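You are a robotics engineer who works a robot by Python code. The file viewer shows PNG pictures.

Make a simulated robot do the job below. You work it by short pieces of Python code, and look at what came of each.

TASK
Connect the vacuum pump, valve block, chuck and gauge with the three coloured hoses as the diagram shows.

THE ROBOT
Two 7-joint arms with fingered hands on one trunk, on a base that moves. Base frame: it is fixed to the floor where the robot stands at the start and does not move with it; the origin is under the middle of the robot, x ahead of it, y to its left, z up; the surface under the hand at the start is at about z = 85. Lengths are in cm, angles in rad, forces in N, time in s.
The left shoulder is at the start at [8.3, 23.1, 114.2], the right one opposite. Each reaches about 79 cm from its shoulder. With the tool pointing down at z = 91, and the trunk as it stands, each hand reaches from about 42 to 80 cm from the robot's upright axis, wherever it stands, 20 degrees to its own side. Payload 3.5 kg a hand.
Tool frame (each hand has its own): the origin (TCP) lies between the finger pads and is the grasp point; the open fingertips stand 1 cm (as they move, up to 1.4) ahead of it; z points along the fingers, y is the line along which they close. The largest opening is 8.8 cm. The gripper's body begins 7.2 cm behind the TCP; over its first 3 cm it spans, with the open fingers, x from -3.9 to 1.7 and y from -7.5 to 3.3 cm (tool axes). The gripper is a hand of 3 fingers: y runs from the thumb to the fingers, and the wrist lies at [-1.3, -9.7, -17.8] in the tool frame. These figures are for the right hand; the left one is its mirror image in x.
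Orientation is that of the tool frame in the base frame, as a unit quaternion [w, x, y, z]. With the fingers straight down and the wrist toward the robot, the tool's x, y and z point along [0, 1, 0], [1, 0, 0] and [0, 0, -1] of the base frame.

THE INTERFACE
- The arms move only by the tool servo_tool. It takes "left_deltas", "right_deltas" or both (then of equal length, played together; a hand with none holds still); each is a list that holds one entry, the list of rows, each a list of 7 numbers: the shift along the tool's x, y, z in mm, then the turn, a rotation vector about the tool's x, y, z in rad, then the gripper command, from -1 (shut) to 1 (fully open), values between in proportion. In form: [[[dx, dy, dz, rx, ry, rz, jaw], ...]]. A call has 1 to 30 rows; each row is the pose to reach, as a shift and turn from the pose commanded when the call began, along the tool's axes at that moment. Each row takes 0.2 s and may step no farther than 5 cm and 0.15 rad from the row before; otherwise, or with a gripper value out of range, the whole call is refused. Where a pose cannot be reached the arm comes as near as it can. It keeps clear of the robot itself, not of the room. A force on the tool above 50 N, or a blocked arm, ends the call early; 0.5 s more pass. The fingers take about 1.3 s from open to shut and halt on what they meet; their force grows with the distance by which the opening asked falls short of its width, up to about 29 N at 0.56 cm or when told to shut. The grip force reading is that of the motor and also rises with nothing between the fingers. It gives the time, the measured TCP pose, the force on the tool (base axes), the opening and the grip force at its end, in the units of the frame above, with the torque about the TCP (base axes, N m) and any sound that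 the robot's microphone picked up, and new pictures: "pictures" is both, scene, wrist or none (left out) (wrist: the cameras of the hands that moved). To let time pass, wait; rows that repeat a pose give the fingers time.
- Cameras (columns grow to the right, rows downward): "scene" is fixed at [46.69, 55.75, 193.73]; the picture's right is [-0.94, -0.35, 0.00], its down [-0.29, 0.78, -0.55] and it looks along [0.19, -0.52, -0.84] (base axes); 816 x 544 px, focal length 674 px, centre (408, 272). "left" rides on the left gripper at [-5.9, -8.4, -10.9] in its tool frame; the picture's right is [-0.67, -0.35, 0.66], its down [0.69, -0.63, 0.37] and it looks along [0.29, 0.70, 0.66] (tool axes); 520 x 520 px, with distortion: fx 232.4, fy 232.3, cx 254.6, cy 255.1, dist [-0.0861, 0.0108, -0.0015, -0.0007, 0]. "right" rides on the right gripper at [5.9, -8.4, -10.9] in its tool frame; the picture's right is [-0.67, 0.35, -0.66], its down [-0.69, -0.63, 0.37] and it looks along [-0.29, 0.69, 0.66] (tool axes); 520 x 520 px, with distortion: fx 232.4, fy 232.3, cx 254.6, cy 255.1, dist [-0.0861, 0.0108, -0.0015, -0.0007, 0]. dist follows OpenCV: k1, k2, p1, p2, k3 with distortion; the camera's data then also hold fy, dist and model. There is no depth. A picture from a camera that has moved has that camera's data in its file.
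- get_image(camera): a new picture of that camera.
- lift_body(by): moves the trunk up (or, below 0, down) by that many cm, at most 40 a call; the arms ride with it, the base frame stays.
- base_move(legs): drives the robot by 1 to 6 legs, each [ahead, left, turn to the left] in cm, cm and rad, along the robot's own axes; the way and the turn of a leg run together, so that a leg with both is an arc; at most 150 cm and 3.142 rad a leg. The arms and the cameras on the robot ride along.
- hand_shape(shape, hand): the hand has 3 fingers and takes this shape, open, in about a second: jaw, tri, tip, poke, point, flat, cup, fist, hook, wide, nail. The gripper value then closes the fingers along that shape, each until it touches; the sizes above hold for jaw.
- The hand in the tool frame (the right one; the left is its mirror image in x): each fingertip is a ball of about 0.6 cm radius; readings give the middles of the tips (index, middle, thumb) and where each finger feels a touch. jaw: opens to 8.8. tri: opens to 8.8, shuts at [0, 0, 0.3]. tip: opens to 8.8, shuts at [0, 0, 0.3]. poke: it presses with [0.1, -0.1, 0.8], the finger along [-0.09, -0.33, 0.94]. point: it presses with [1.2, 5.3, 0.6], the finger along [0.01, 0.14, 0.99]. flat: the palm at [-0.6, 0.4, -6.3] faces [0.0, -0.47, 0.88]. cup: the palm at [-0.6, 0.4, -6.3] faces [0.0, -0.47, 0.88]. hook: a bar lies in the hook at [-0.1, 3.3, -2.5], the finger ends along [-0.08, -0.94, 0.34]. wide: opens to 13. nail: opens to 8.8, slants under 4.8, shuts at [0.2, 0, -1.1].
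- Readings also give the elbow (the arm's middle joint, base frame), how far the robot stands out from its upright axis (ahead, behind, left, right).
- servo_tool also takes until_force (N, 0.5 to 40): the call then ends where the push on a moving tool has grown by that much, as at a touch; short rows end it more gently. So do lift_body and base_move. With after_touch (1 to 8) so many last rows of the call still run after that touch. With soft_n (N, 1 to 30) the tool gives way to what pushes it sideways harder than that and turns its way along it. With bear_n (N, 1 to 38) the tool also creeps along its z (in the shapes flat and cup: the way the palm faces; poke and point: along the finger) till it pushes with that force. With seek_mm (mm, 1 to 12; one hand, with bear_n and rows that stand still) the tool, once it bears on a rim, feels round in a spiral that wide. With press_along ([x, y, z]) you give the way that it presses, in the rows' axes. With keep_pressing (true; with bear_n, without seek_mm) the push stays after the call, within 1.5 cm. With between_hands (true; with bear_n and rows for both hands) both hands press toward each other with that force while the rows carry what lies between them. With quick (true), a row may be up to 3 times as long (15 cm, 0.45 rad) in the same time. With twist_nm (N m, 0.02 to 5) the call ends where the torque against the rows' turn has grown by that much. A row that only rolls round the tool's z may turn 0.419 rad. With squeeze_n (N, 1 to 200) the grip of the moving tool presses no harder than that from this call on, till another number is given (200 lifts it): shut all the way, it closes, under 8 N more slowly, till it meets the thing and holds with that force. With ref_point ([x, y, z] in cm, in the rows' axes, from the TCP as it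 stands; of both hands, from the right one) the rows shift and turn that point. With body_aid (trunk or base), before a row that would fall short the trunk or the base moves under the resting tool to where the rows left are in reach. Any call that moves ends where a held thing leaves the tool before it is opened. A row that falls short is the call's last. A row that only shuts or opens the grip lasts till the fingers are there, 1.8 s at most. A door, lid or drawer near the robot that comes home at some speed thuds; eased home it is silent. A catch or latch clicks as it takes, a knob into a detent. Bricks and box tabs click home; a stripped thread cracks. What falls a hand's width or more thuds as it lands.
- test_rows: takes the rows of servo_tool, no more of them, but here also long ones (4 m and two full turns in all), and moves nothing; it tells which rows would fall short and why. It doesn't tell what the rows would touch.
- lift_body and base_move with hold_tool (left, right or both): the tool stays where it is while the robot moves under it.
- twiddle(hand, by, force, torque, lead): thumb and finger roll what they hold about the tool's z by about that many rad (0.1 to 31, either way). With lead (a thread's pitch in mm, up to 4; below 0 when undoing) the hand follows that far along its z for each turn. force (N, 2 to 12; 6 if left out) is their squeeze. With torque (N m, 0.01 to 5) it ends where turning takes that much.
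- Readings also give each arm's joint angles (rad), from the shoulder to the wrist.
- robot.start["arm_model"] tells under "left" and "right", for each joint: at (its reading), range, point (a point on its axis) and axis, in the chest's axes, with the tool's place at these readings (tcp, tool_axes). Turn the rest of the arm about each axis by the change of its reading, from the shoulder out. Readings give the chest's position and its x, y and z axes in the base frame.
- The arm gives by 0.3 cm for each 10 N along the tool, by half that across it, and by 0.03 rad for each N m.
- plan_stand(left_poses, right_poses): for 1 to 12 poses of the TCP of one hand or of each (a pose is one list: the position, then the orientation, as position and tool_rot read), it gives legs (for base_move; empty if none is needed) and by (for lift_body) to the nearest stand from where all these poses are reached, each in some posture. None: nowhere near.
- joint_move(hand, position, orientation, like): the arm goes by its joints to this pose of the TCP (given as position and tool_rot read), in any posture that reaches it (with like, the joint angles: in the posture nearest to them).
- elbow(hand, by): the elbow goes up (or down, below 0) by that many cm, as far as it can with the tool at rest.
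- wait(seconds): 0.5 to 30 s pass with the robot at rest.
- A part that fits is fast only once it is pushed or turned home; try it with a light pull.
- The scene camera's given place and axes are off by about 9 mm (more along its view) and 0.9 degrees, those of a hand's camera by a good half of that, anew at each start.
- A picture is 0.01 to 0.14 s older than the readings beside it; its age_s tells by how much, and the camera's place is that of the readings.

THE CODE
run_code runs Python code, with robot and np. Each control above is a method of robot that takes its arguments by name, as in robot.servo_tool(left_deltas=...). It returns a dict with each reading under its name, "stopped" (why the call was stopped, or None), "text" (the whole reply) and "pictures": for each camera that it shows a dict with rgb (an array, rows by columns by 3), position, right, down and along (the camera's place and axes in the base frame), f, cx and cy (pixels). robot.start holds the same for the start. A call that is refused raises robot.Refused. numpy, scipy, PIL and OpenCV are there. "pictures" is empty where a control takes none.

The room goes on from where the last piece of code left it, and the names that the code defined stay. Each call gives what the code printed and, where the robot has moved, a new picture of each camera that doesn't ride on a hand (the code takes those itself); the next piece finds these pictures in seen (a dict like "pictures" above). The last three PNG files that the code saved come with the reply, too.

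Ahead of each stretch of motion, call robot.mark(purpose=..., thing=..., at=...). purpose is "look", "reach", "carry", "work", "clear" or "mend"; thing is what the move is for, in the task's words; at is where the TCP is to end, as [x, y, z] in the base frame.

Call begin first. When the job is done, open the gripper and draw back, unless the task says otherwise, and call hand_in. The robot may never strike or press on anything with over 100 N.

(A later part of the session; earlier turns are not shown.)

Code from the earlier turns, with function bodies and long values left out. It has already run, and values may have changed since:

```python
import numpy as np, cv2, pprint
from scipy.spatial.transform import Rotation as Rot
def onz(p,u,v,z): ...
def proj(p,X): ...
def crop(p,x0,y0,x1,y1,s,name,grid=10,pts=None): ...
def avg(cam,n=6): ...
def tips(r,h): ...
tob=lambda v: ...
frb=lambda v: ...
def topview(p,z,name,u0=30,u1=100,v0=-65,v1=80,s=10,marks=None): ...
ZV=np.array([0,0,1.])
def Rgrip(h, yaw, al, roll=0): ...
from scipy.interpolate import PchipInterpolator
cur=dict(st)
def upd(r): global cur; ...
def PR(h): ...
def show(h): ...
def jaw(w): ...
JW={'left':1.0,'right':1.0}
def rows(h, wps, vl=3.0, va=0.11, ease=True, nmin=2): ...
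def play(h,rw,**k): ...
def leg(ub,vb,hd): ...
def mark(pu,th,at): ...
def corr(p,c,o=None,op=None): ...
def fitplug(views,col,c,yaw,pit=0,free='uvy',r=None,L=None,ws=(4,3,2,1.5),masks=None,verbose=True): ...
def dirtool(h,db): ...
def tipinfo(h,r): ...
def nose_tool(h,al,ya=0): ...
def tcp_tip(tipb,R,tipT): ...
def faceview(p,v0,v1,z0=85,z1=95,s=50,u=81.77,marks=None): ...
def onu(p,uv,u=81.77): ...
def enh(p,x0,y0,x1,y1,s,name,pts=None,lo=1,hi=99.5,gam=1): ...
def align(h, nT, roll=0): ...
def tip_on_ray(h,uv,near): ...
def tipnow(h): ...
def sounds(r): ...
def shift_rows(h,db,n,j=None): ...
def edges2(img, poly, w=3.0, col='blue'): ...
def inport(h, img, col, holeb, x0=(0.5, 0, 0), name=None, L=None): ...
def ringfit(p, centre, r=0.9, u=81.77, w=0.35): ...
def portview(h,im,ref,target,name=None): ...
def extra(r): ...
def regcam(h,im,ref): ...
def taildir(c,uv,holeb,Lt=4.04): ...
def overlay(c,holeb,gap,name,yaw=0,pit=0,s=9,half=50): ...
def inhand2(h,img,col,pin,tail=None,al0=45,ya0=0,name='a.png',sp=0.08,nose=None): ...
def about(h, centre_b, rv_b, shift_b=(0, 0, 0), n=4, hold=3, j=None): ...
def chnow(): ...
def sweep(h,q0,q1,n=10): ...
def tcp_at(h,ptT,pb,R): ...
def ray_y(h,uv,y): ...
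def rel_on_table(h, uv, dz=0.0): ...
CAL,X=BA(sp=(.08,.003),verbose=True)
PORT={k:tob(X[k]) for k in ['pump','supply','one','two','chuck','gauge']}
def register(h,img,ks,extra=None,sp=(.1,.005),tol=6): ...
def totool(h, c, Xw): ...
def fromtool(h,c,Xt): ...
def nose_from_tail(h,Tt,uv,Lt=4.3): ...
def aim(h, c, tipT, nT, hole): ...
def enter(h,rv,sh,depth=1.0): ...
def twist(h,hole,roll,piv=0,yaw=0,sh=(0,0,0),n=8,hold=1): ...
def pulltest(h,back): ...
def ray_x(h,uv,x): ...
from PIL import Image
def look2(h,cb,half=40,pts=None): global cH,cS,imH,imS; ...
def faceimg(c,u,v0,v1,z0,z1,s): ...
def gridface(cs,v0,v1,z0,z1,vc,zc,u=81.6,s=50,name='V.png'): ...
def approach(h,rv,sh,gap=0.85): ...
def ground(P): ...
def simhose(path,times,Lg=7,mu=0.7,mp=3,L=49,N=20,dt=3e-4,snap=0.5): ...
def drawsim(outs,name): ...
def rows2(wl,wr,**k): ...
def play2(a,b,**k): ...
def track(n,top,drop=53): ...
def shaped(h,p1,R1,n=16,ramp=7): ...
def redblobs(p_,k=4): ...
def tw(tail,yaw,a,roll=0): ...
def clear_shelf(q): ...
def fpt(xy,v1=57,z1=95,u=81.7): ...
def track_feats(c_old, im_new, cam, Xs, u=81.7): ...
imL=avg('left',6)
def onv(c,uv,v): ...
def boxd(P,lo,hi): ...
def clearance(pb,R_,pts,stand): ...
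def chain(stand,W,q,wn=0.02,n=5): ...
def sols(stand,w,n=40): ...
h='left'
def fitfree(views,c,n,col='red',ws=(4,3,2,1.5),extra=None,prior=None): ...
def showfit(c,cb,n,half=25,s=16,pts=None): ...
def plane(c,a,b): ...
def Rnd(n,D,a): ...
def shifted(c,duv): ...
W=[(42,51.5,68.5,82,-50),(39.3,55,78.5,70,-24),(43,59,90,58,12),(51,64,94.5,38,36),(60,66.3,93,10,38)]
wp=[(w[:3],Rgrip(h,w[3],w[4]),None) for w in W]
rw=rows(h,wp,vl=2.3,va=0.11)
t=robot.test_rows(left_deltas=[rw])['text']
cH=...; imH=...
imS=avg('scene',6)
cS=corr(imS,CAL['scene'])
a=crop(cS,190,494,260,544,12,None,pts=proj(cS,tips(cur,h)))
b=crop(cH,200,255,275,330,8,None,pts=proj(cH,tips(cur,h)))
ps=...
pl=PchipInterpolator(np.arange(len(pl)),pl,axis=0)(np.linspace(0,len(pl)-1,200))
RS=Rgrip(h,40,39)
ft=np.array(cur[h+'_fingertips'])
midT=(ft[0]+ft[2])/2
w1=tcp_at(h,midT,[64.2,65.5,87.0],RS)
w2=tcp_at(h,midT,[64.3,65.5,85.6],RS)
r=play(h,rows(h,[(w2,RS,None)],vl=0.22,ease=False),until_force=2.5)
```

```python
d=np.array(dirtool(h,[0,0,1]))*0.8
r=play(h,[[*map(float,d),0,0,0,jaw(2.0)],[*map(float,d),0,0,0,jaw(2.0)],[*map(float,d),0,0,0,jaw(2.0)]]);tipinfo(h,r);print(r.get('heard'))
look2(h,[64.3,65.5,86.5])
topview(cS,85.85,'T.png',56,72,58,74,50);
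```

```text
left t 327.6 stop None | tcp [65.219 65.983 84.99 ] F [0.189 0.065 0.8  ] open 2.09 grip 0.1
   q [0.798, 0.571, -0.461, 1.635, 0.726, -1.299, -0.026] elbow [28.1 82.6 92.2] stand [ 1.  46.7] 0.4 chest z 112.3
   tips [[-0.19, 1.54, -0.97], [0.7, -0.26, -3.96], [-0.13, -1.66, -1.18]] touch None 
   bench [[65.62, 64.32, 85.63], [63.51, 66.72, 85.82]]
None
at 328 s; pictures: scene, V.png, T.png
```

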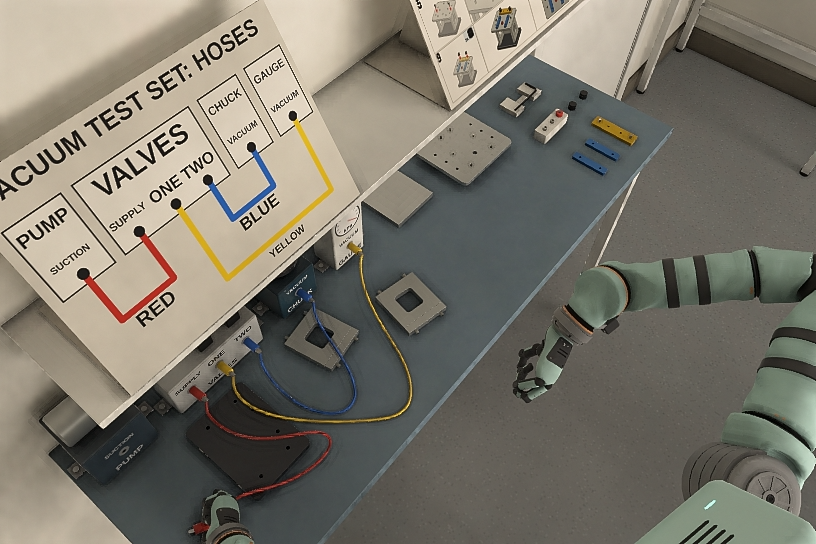

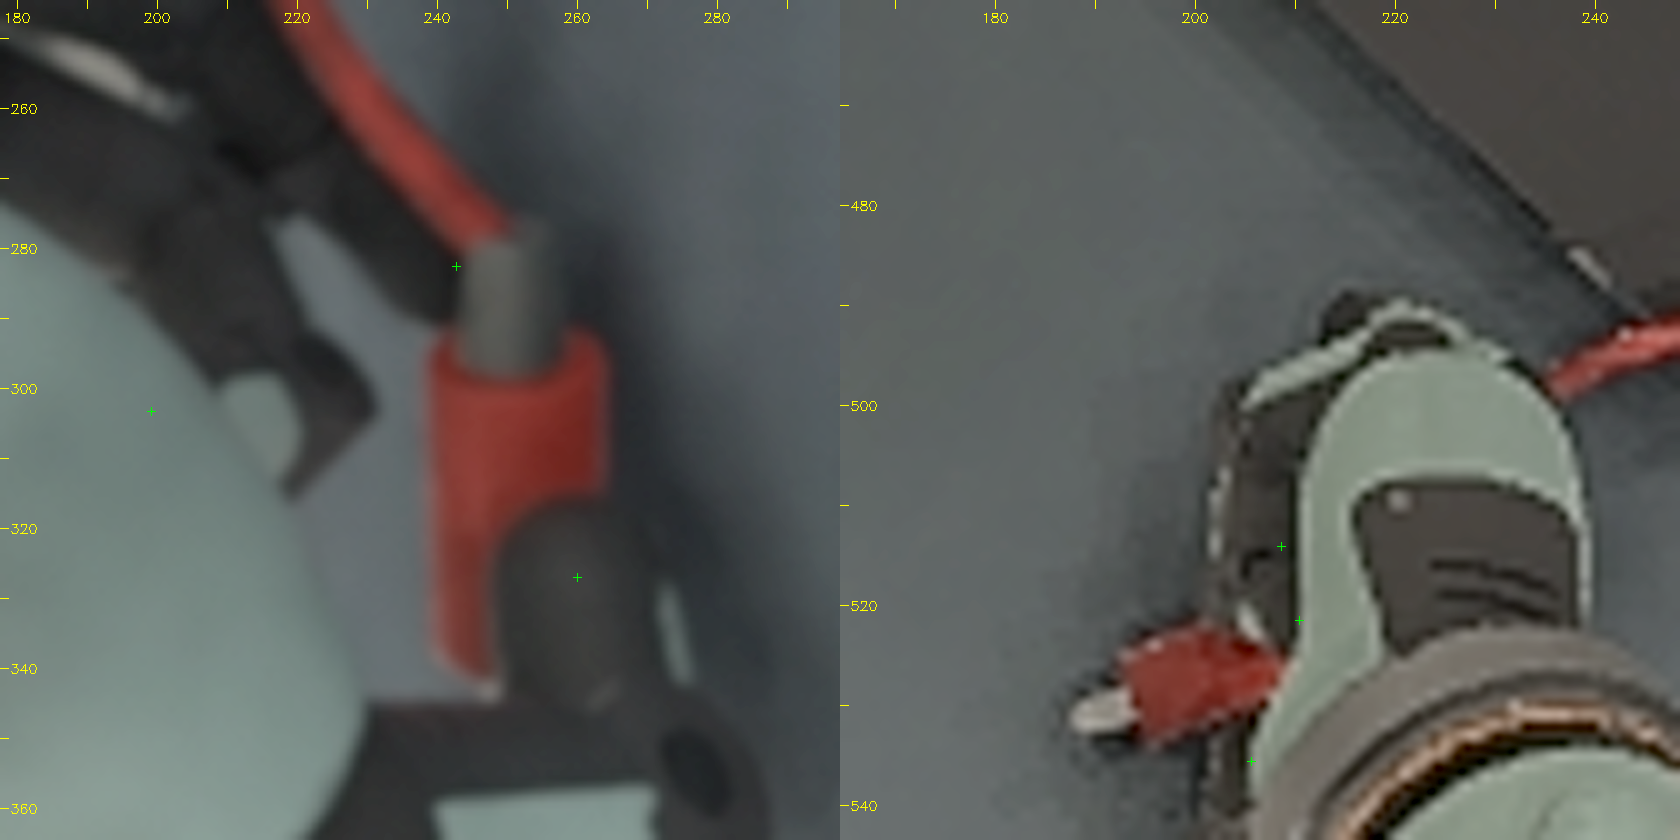

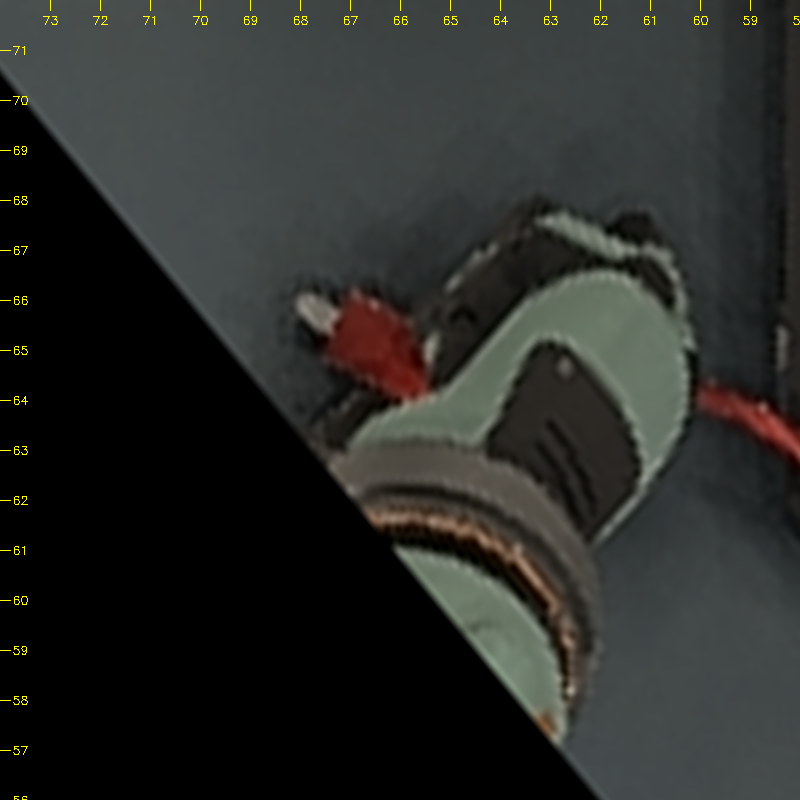

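```python
for z in (85.7,85.8): xP,E=fitplug([cH],'red',[64.75,66.1,z],55)
p,R=PR(h);ft=np.array(cur[h+'_fingertips']);midT=(ft[0]+ft[2])/2
n55=np.array([np.cos(np.radians(55)),np.sin(np.radians(55)),0]);pinP=np.array([64.78,66.08,85.82])-0.3*n55
R2=Rot.from_rotvec(ZV*np.radians(10)).as_matrix()@R
w=tcp_at(h,midT,pinP,R2);print(w-tob(p))
r=play(h,rows(h,[(w,R2,None)],vl=0.3,va=0.05),until_force=3);tipinfo(h,r)
look2(h,[64.6,65.8,86]);topview(cS,85.85,'T.png',56,72,58,74,50,marks=tob(tips(cur,h))[[0,2]]);
```

```text
{'u': 64.99, 'v': 66.26, 'z': 85.7, 'y': 57.24, 'p': 0.0, 'r': 0.7, 'L': 2.55} n [57] med 0.27
{'u': 64.66, 'v': 66.22, 'z': 85.8, 'y': 58.7, 'p': 0.0, 'r': 0.7, 'L': 2.55} n [59] med 0.41
[-0.047  0.423  0.096]
left t 329.4 stop None | tcp [65.14  66.549 85.29 ] F [0.596 0.418 0.6  ] open 2.09 grip 0.0
   q [0.801, 0.492, -0.438, 1.627, 0.595, -1.442, 0.168] elbow [28.2 80.8 92. ] stand [ 1.  46.7] 0.4 chest z 112.3
   tips [[-0.19, 1.54, -0.97], [0.7, -0.26, -3.96], [-0.13, -1.66, -1.18]] touch None 
   bench [[65.83, 64.98, 85.93], [63.32, 66.97, 86.12]]
at 329 s; pictures: scene, V.png, T.png
```

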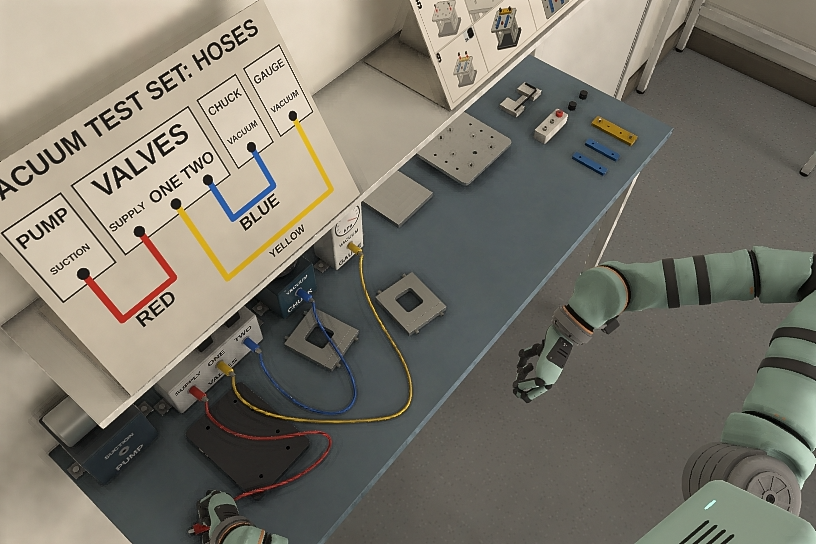

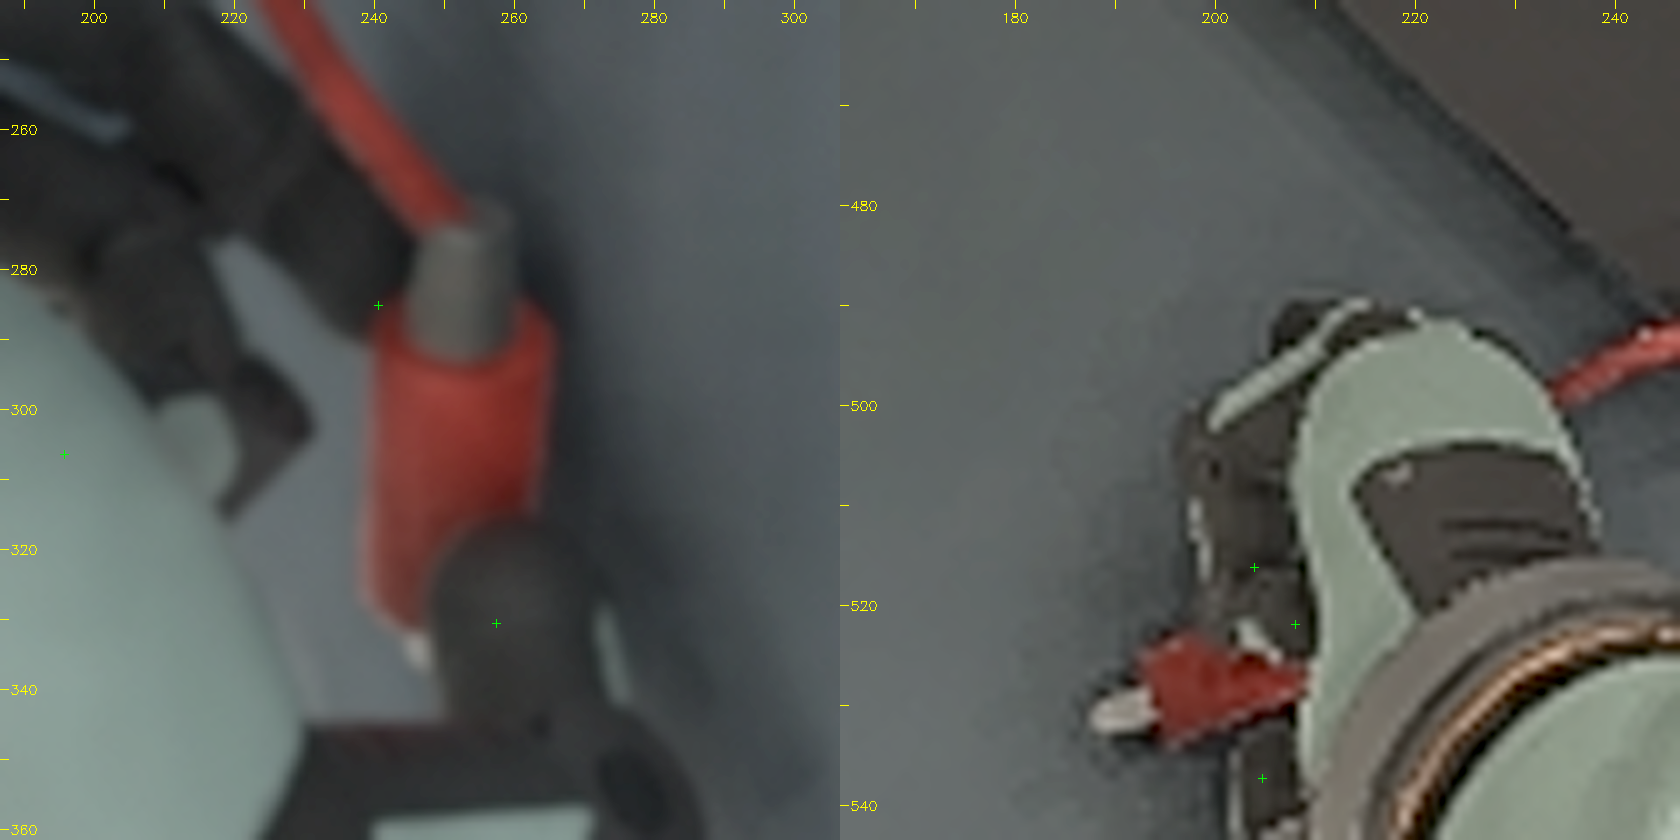

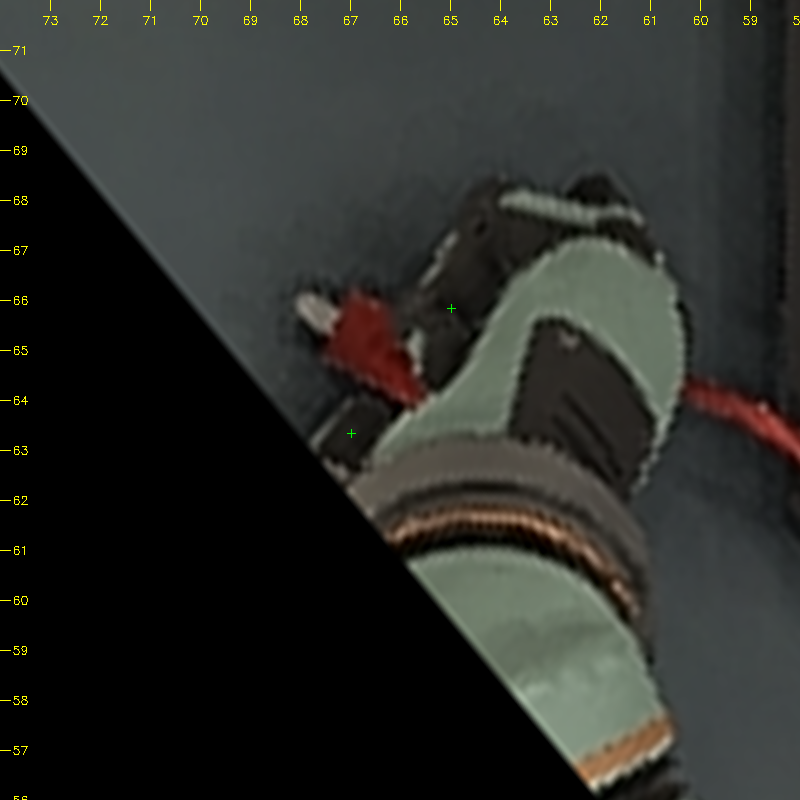

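```python
p,R=PR(h);d=R.T@frb(-0.12*n55+[0,0,-0.17])*10
r=play(h,[[*map(float,d),0,0,0,JW[h]],[*map(float,d),0,0,0,-1],[*map(float,d),0,0,0,-1]],squeeze_n=7);tipinfo(h,r)
p,R=PR(h);pb=tob(p)
if cur[h+'_opening']>0.7:
    mark('carry','red hose',[80.5,66.3,88.7])
    r=play(h,rows(h,[(pb+[0,0,2.0],None,None)],vl=0.7,ease=False));tipinfo(h,r)
look2(h,[64.6,65.8,88])
ft=np.array(cur[h+'_fingertips']);pin=(ft[0]+ft[2])/2
x,tipT,nT=inhand2(h,imH,'red',pin,al0=40,ya0=-3,name='a.png',sp=0.15)
```

```text
left t 331.4 stop None | tcp [65.116 66.466 84.96 ] F [-0.109  1.232  1.9  ] open 1.08 grip 3.3
   q [0.801, 0.49, -0.442, 1.623, 0.59, -1.436, 0.168] elbow [28.4 80.7 91.4] stand [ 1.  46.7] 0.4 chest z 112.3
   tips [[-0.34, 1.05, -1.16], [0.68, -0.33, -4.46], [-0.15, -1.41, -1.28]] touch [[-0.35, 0.61, -0.86], None, [-0.18, -0.88, -1.15]] 
   bench [[65.28, 65.03, 85.65], [63.44, 66.66, 85.85]]
left t 332.4 stop None | tcp [65.075 66.431 87.   ] F [-0.76   0.054 -0.9  ] open 1.08 grip 2.8
   q [0.824, 0.492, -0.417, 1.651, 0.634, -1.501, 0.173] elbow [28.9 81.1 92.2] stand [ 1.  46.7] 0.4 chest z 112.3
   tips [[-0.34, 1.05, -1.16], [0.68, -0.33, -4.46], [-0.24, -1.33, -1.19]] touch [[-0.31, 0.54, -1.1], None, [-0.03, -0.8, -1.09]] 
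   bench [[65.24, 65.0, 87.69], [63.45, 66.57, 87.76]]
centre [ 0.295 -0.193 -0.678] tilt 33.4 yaw -6.1 pinch behind centre 0.76 nose tip [ 2.075 -0.422  0.497] n 45 med 0.09
at 332 s; pictures: scene, V.png, a.png
```

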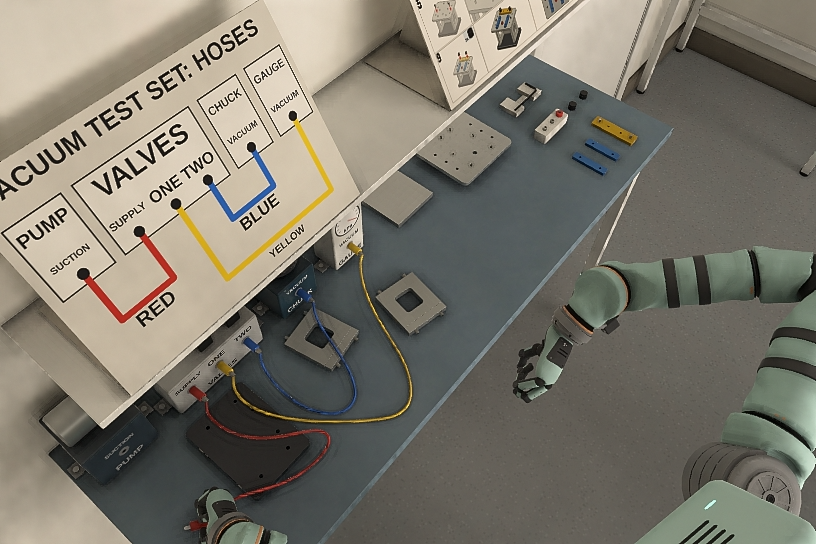

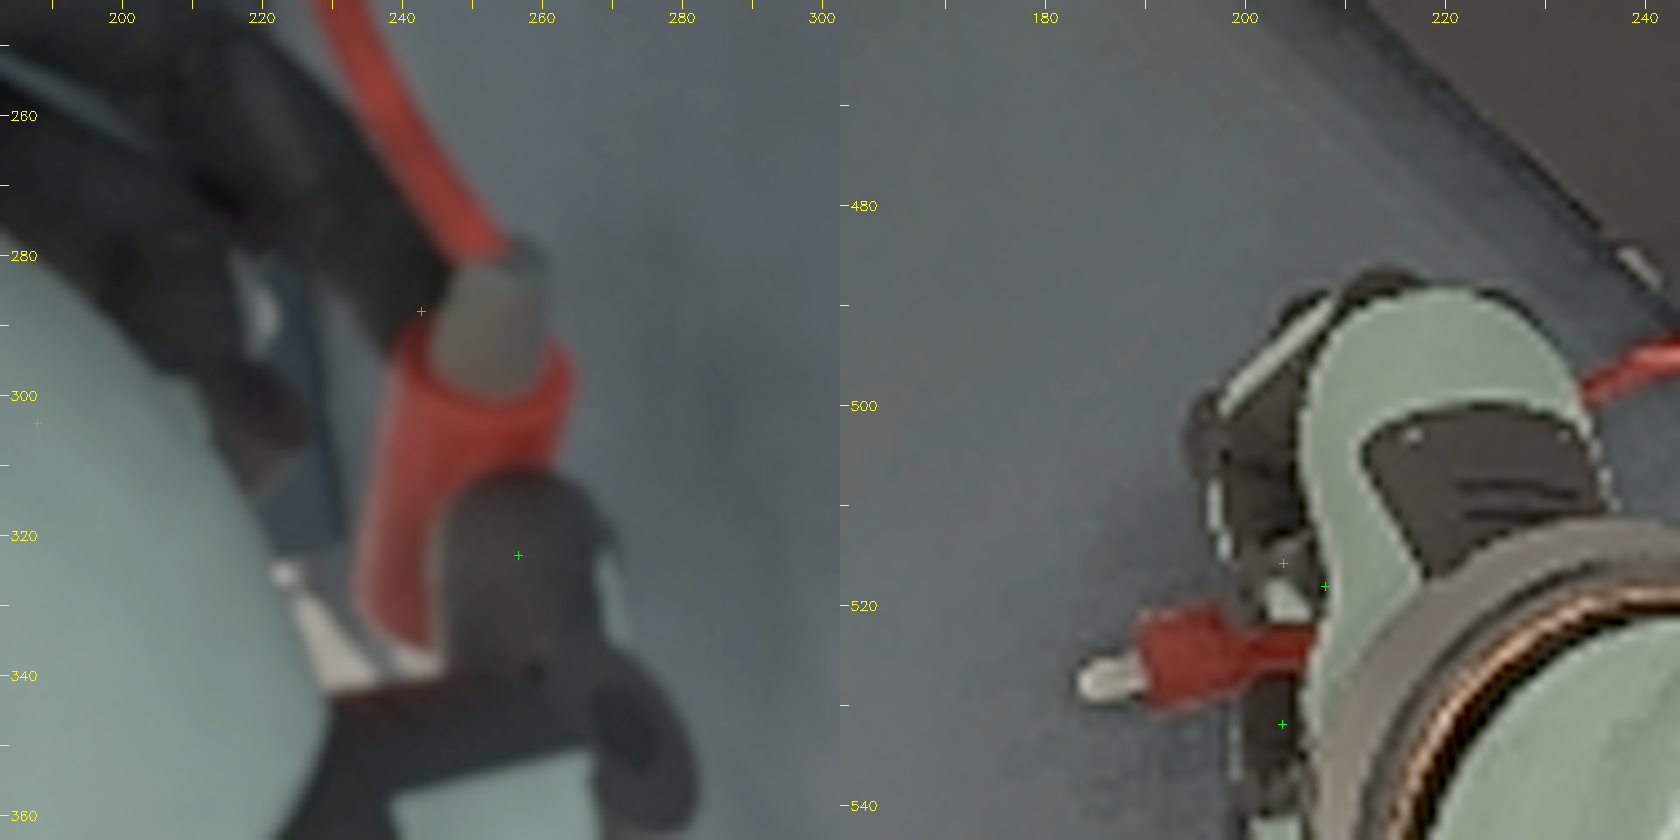

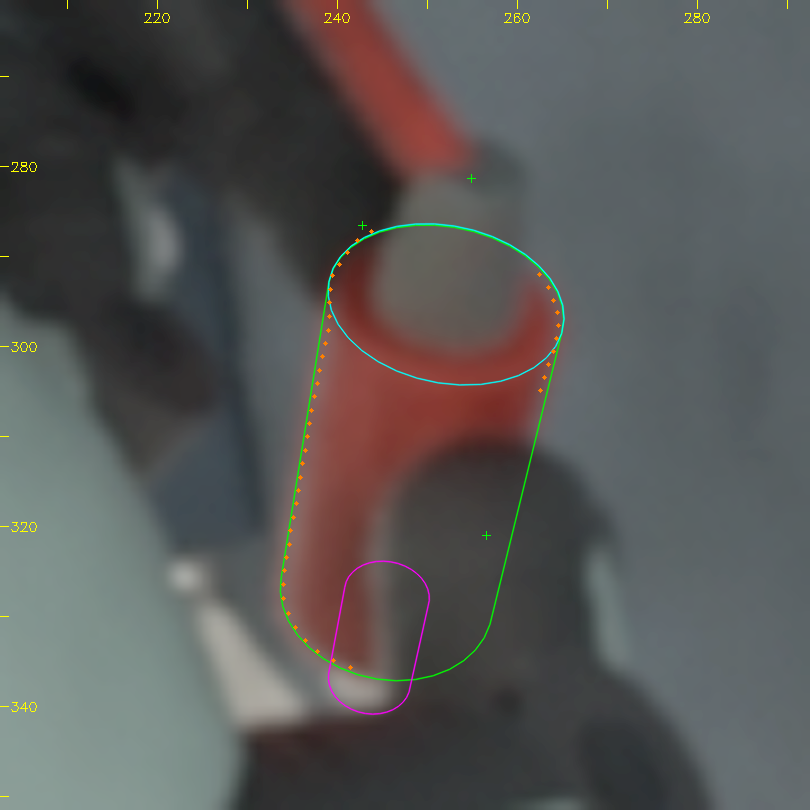

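```python
pump=np.array(PORT['pump'])
r=play(h,rows(h,[([64.6,66.4,89.0],Rgrip(h,36,38),None),([64.2,66.3,90.0],Rgrip(h,16,36),None)],vl=1.2,va=0.09),squeeze_n=14);tipinfo(h,r)
imH=avg(h,8);cH=corr(imH,CAL[h]);imS=avg('scene',4);cS=corr(imS,CAL['scene'])
ft=np.array(cur[h+'_fingertips']);pin=(ft[0]+ft[2])/2
x,tipT,nT=inhand2(h,imH,'red',pin,al0=34,ya0=-5,name='a.png',sp=0.12)
gridface([cH,cS,corr(imL,CAL['left'])],60,72.5,84.5,95,66,90,u=81.7,s=45)
Image.fromarray(cv2.resize(imH['rgb'],None,fx=1.7,fy=1.7,interpolation=cv2.INTER_CUBIC)).save('L.png')
```

```text
left t 335.1 stop None | tcp [64.258 66.285 90.   ] F [ 0.225 -0.345 -0.2  ] open 0.9 grip 6.2
   q [0.85, 0.724, -0.377, 1.641, 1.316, -1.286, -0.529] elbow [28.7 86.5 95.9] stand [ 1.  46.7] 0.4 chest z 112.3
   tips [[-0.26, 0.83, -0.94], [0.68, -0.23, -4.82], [-0.24, -1.33, -1.19]] touch [[-0.33, 0.68, -1.12], None, [-0.23, -0.8, -1.12]] 
   bench [[63.76, 65.27, 90.61], [63.03, 67.31, 90.83]]
centre [ 0.245 -0.268 -0.772] tilt 29.6 yaw -8.5 pinch behind centre 0.57 nose tip [ 2.089 -0.585  0.276] n 47 med 0.29
at 335 s; pictures: scene, a.png, V.png, L.png
```

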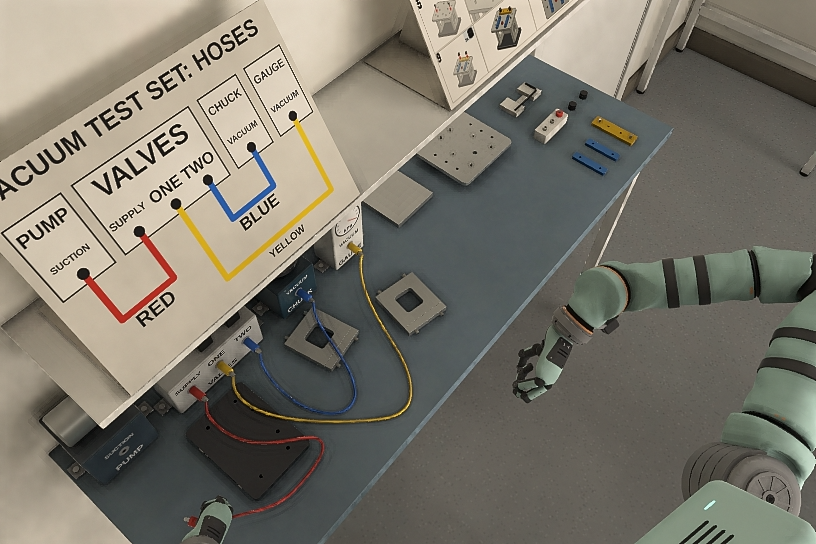

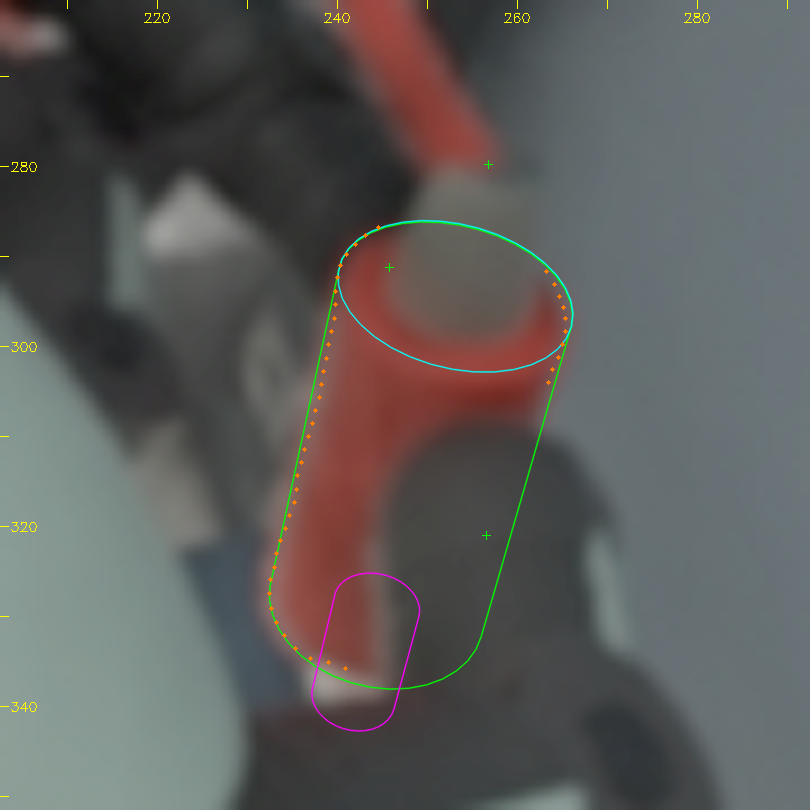

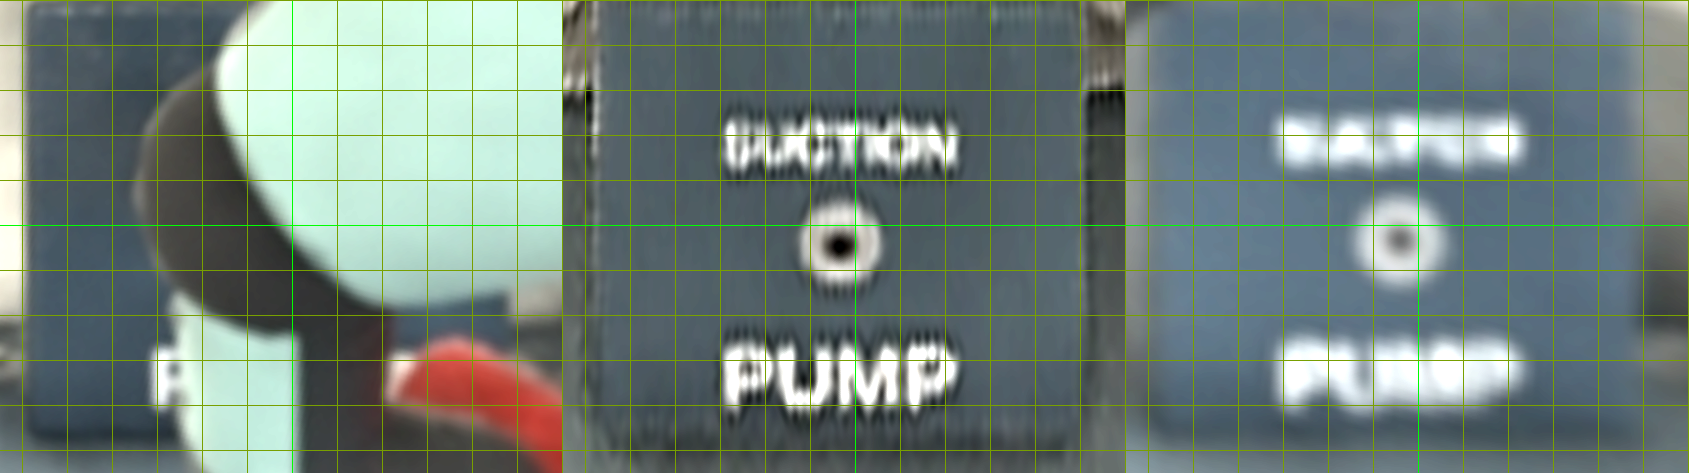

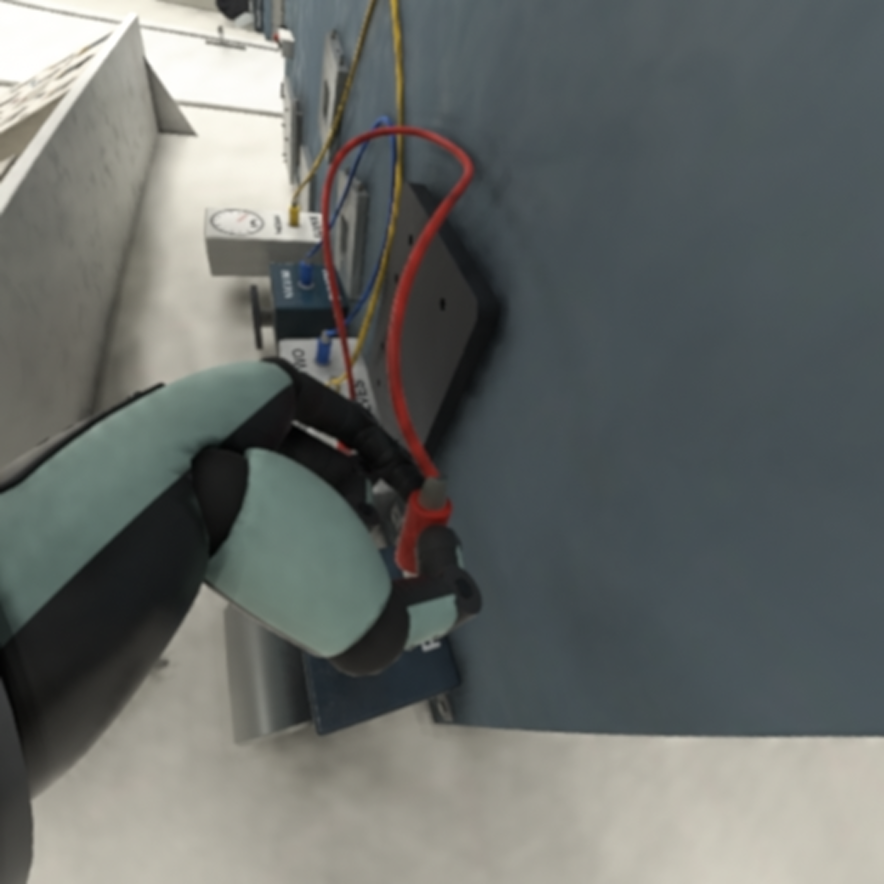

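```python
r=upd(robot.base_move(legs=[leg(11.2,46.9,0)]));show('left');tipinfo(h,r);print(r.get('heard'))
imH=avg(h,8);cH=corr(imH,CAL[h]);imS=avg('scene',6);cS=corr(imS,CAL['scene'])
ft=np.array(cur[h+'_fingertips']);pin=(ft[0]+ft[2])/2
x,tipT,nT=inhand2(h,imH,'red',pin,al0=30,ya0=-6,name='a.png',sp=0.12)
gridface([cH,cS],60,72.5,84.5,95,66,90,u=81.7,s=60)
Image.fromarray(cv2.resize(imH['rgb'],None,fx=1.7,fy=1.7,interpolation=cv2.INTER_CUBIC)).save('L.png')
aim(h,cH,tipT,nT,pump)
```

```text
left t 336.9 stop None | tcp [74.539 66.269 90.04 ] F [0.625 0.64  0.8  ] open 0.9 grip 6.2
   q [0.85, 0.724, -0.377, 1.642, 1.316, -1.288, -0.527] elbow [39.1 86.7 96. ] stand [11.2 47.5] -0.2 chest z 112.26
   tips [[-0.26, 0.83, -0.94], [0.68, -0.23, -4.82], [-0.24, -1.33, -1.19]] touch [[-0.33, 0.57, -1.1], None, [-0.23, -0.85, -1.14]] 
   bench [[74.04, 65.26, 90.65], [73.32, 67.3, 90.86]]
None
centre [ 0.205 -0.283 -0.839] tilt 28.7 yaw -6.1 pinch behind centre 0.51 nose tip [ 2.075 -0.512  0.187] n 47 med 0.16
   turn [  0.    7.1 -21.4] to hole [ 5.65 -0.69 -1.78]
at 337 s; pictures: scene, a.png, V.png, L.png
```

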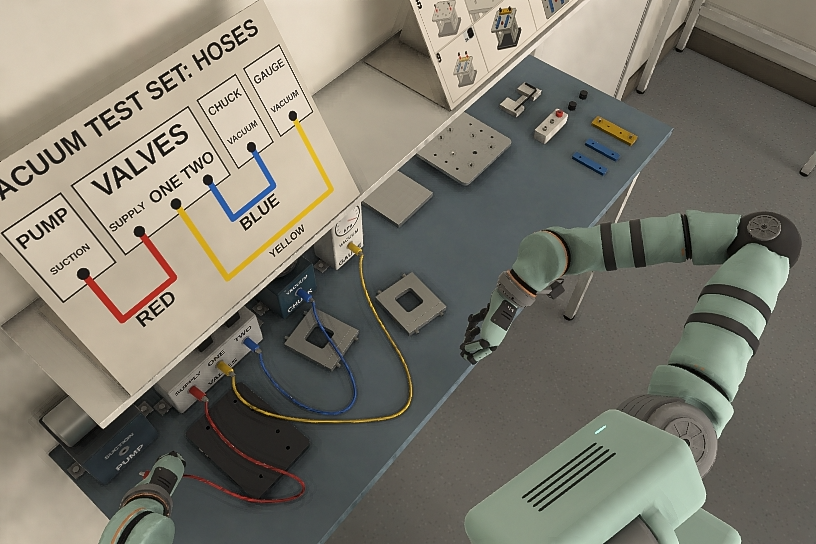

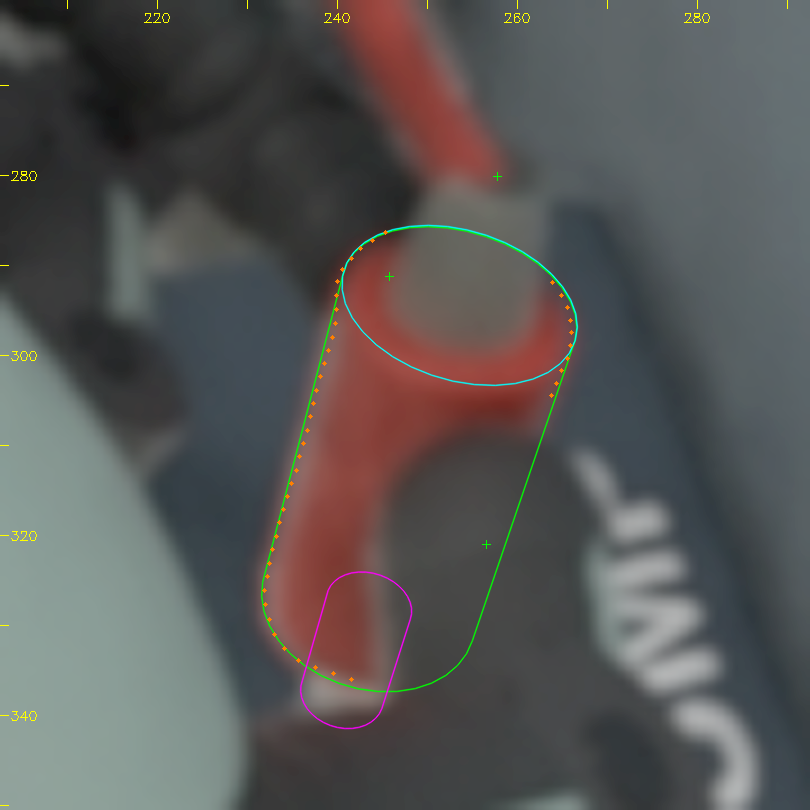

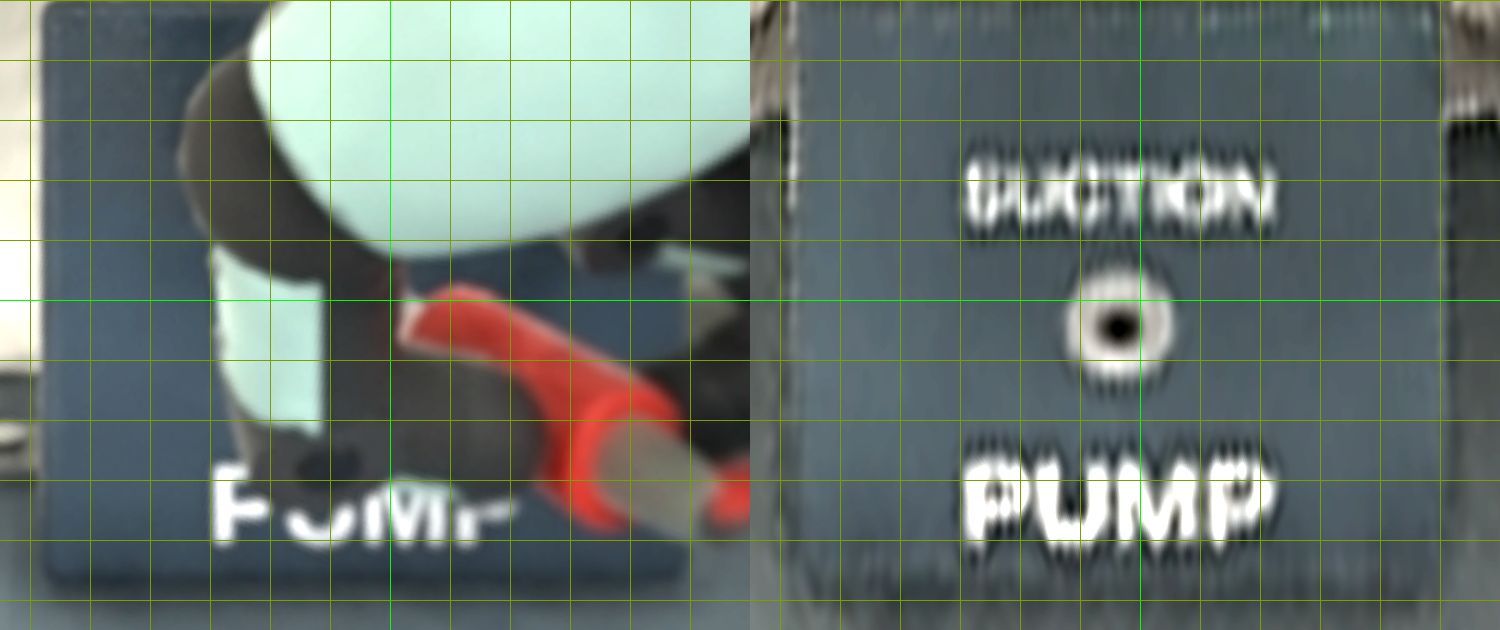

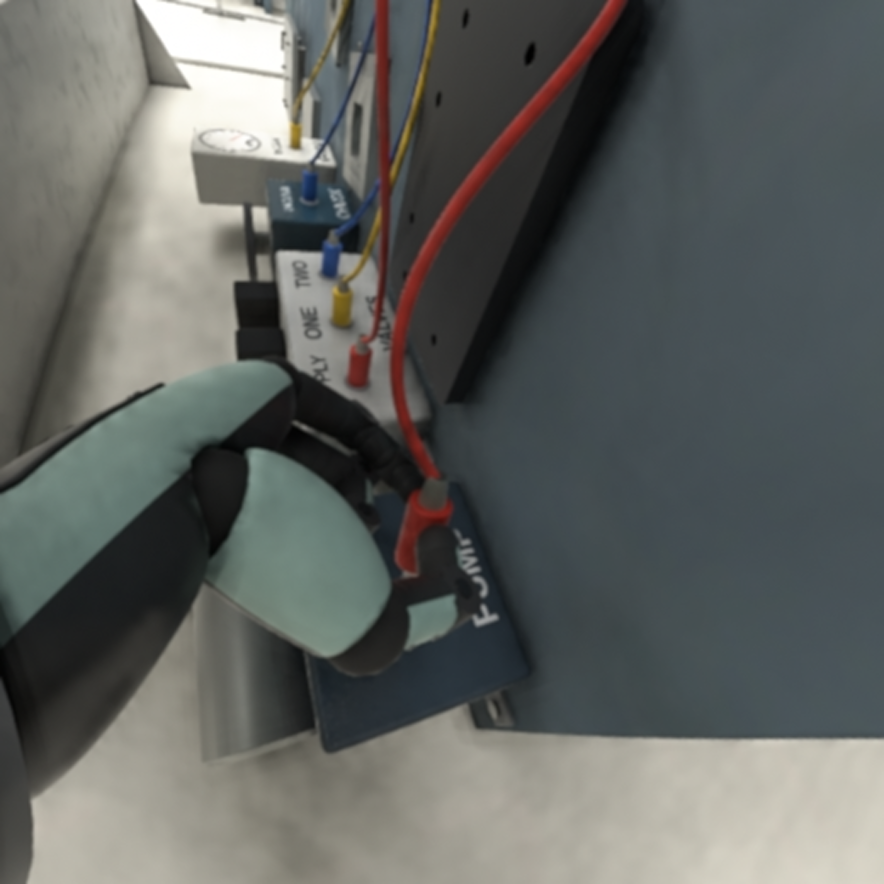

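```python
holeP=np.array([81.69,66.38,89.55]);cP=dict(cH);cP['position']=cH['position']-frb(holeP-pump)
p,R=PR(h);Ra=align(h,nT,-6);a_=np.degrees(np.arcsin(tob(Ra[:,2])[0]));print(a_)
Ra=Rot.from_rotvec(frb([0,-1,0])*np.radians(1.5)).as_matrix()@Rot.from_rotvec(ZV*np.radians(1.5)).as_matrix()@Ra
pf=tcp_tip(holeP-[1.05,0,0],Ra,tipT)
rw=rows(h,[(pf,Ra,None)],vl=0.9,va=0.07);print(robot.test_rows(left_deltas=[rw])['text'][:100])
r=play(h,rw,until_force=4,squeeze_n=22);tipinfo(h,r);print(tipnow(h))
imH=avg(h,8);cH=corr(imH,CAL[h])
ft=np.array(cur[h+'_fingertips']);pin=(ft[0]+ft[2])/2
x,tipT,nT=inhand2(h,imH,'red',pin+[0.08,0,0.06],al0=28,ya0=-6,name='a.png',sp=0.1)
gridface([cP,cH],60,72.5,84.5,95,66,90,u=81.7,s=60)
```

```text
28.569302116664613
every row is in reach
left fingertips at the last pose, as now bent (base frame): [[94.9, 36.0, 89.5
left t 339.3 stop None | tcp [78.75  65.843 88.77 ] F [-0.185 -0.382 -0.1  ] open 0.75 grip 10.1
   q [1.045, 0.623, -0.319, 1.073, 1.864, -1.433, -1.197] elbow [43.8 82.8 98.7] stand [11.2 47.5] -0.2 chest z 112.26
   tips [[-0.26, 0.83, -0.94], [0.68, -0.23, -4.82], [-0.18, -1.16, -1.18]] touch [[-0.38, 0.63, -0.98], None, [-0.22, -0.79, -1.11]] 
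   bench [[77.98, 65.15, 89.52], [78.09, 67.15, 89.57]]
[80.669 66.285 89.622]
centre [ 0.239 -0.233 -0.803] tilt 26.9 yaw -4.4 pinch behind centre 0.43 nose tip [ 2.147 -0.397  0.164] n 43 med 0.12
at 339 s; pictures: scene, a.png, V.png
```

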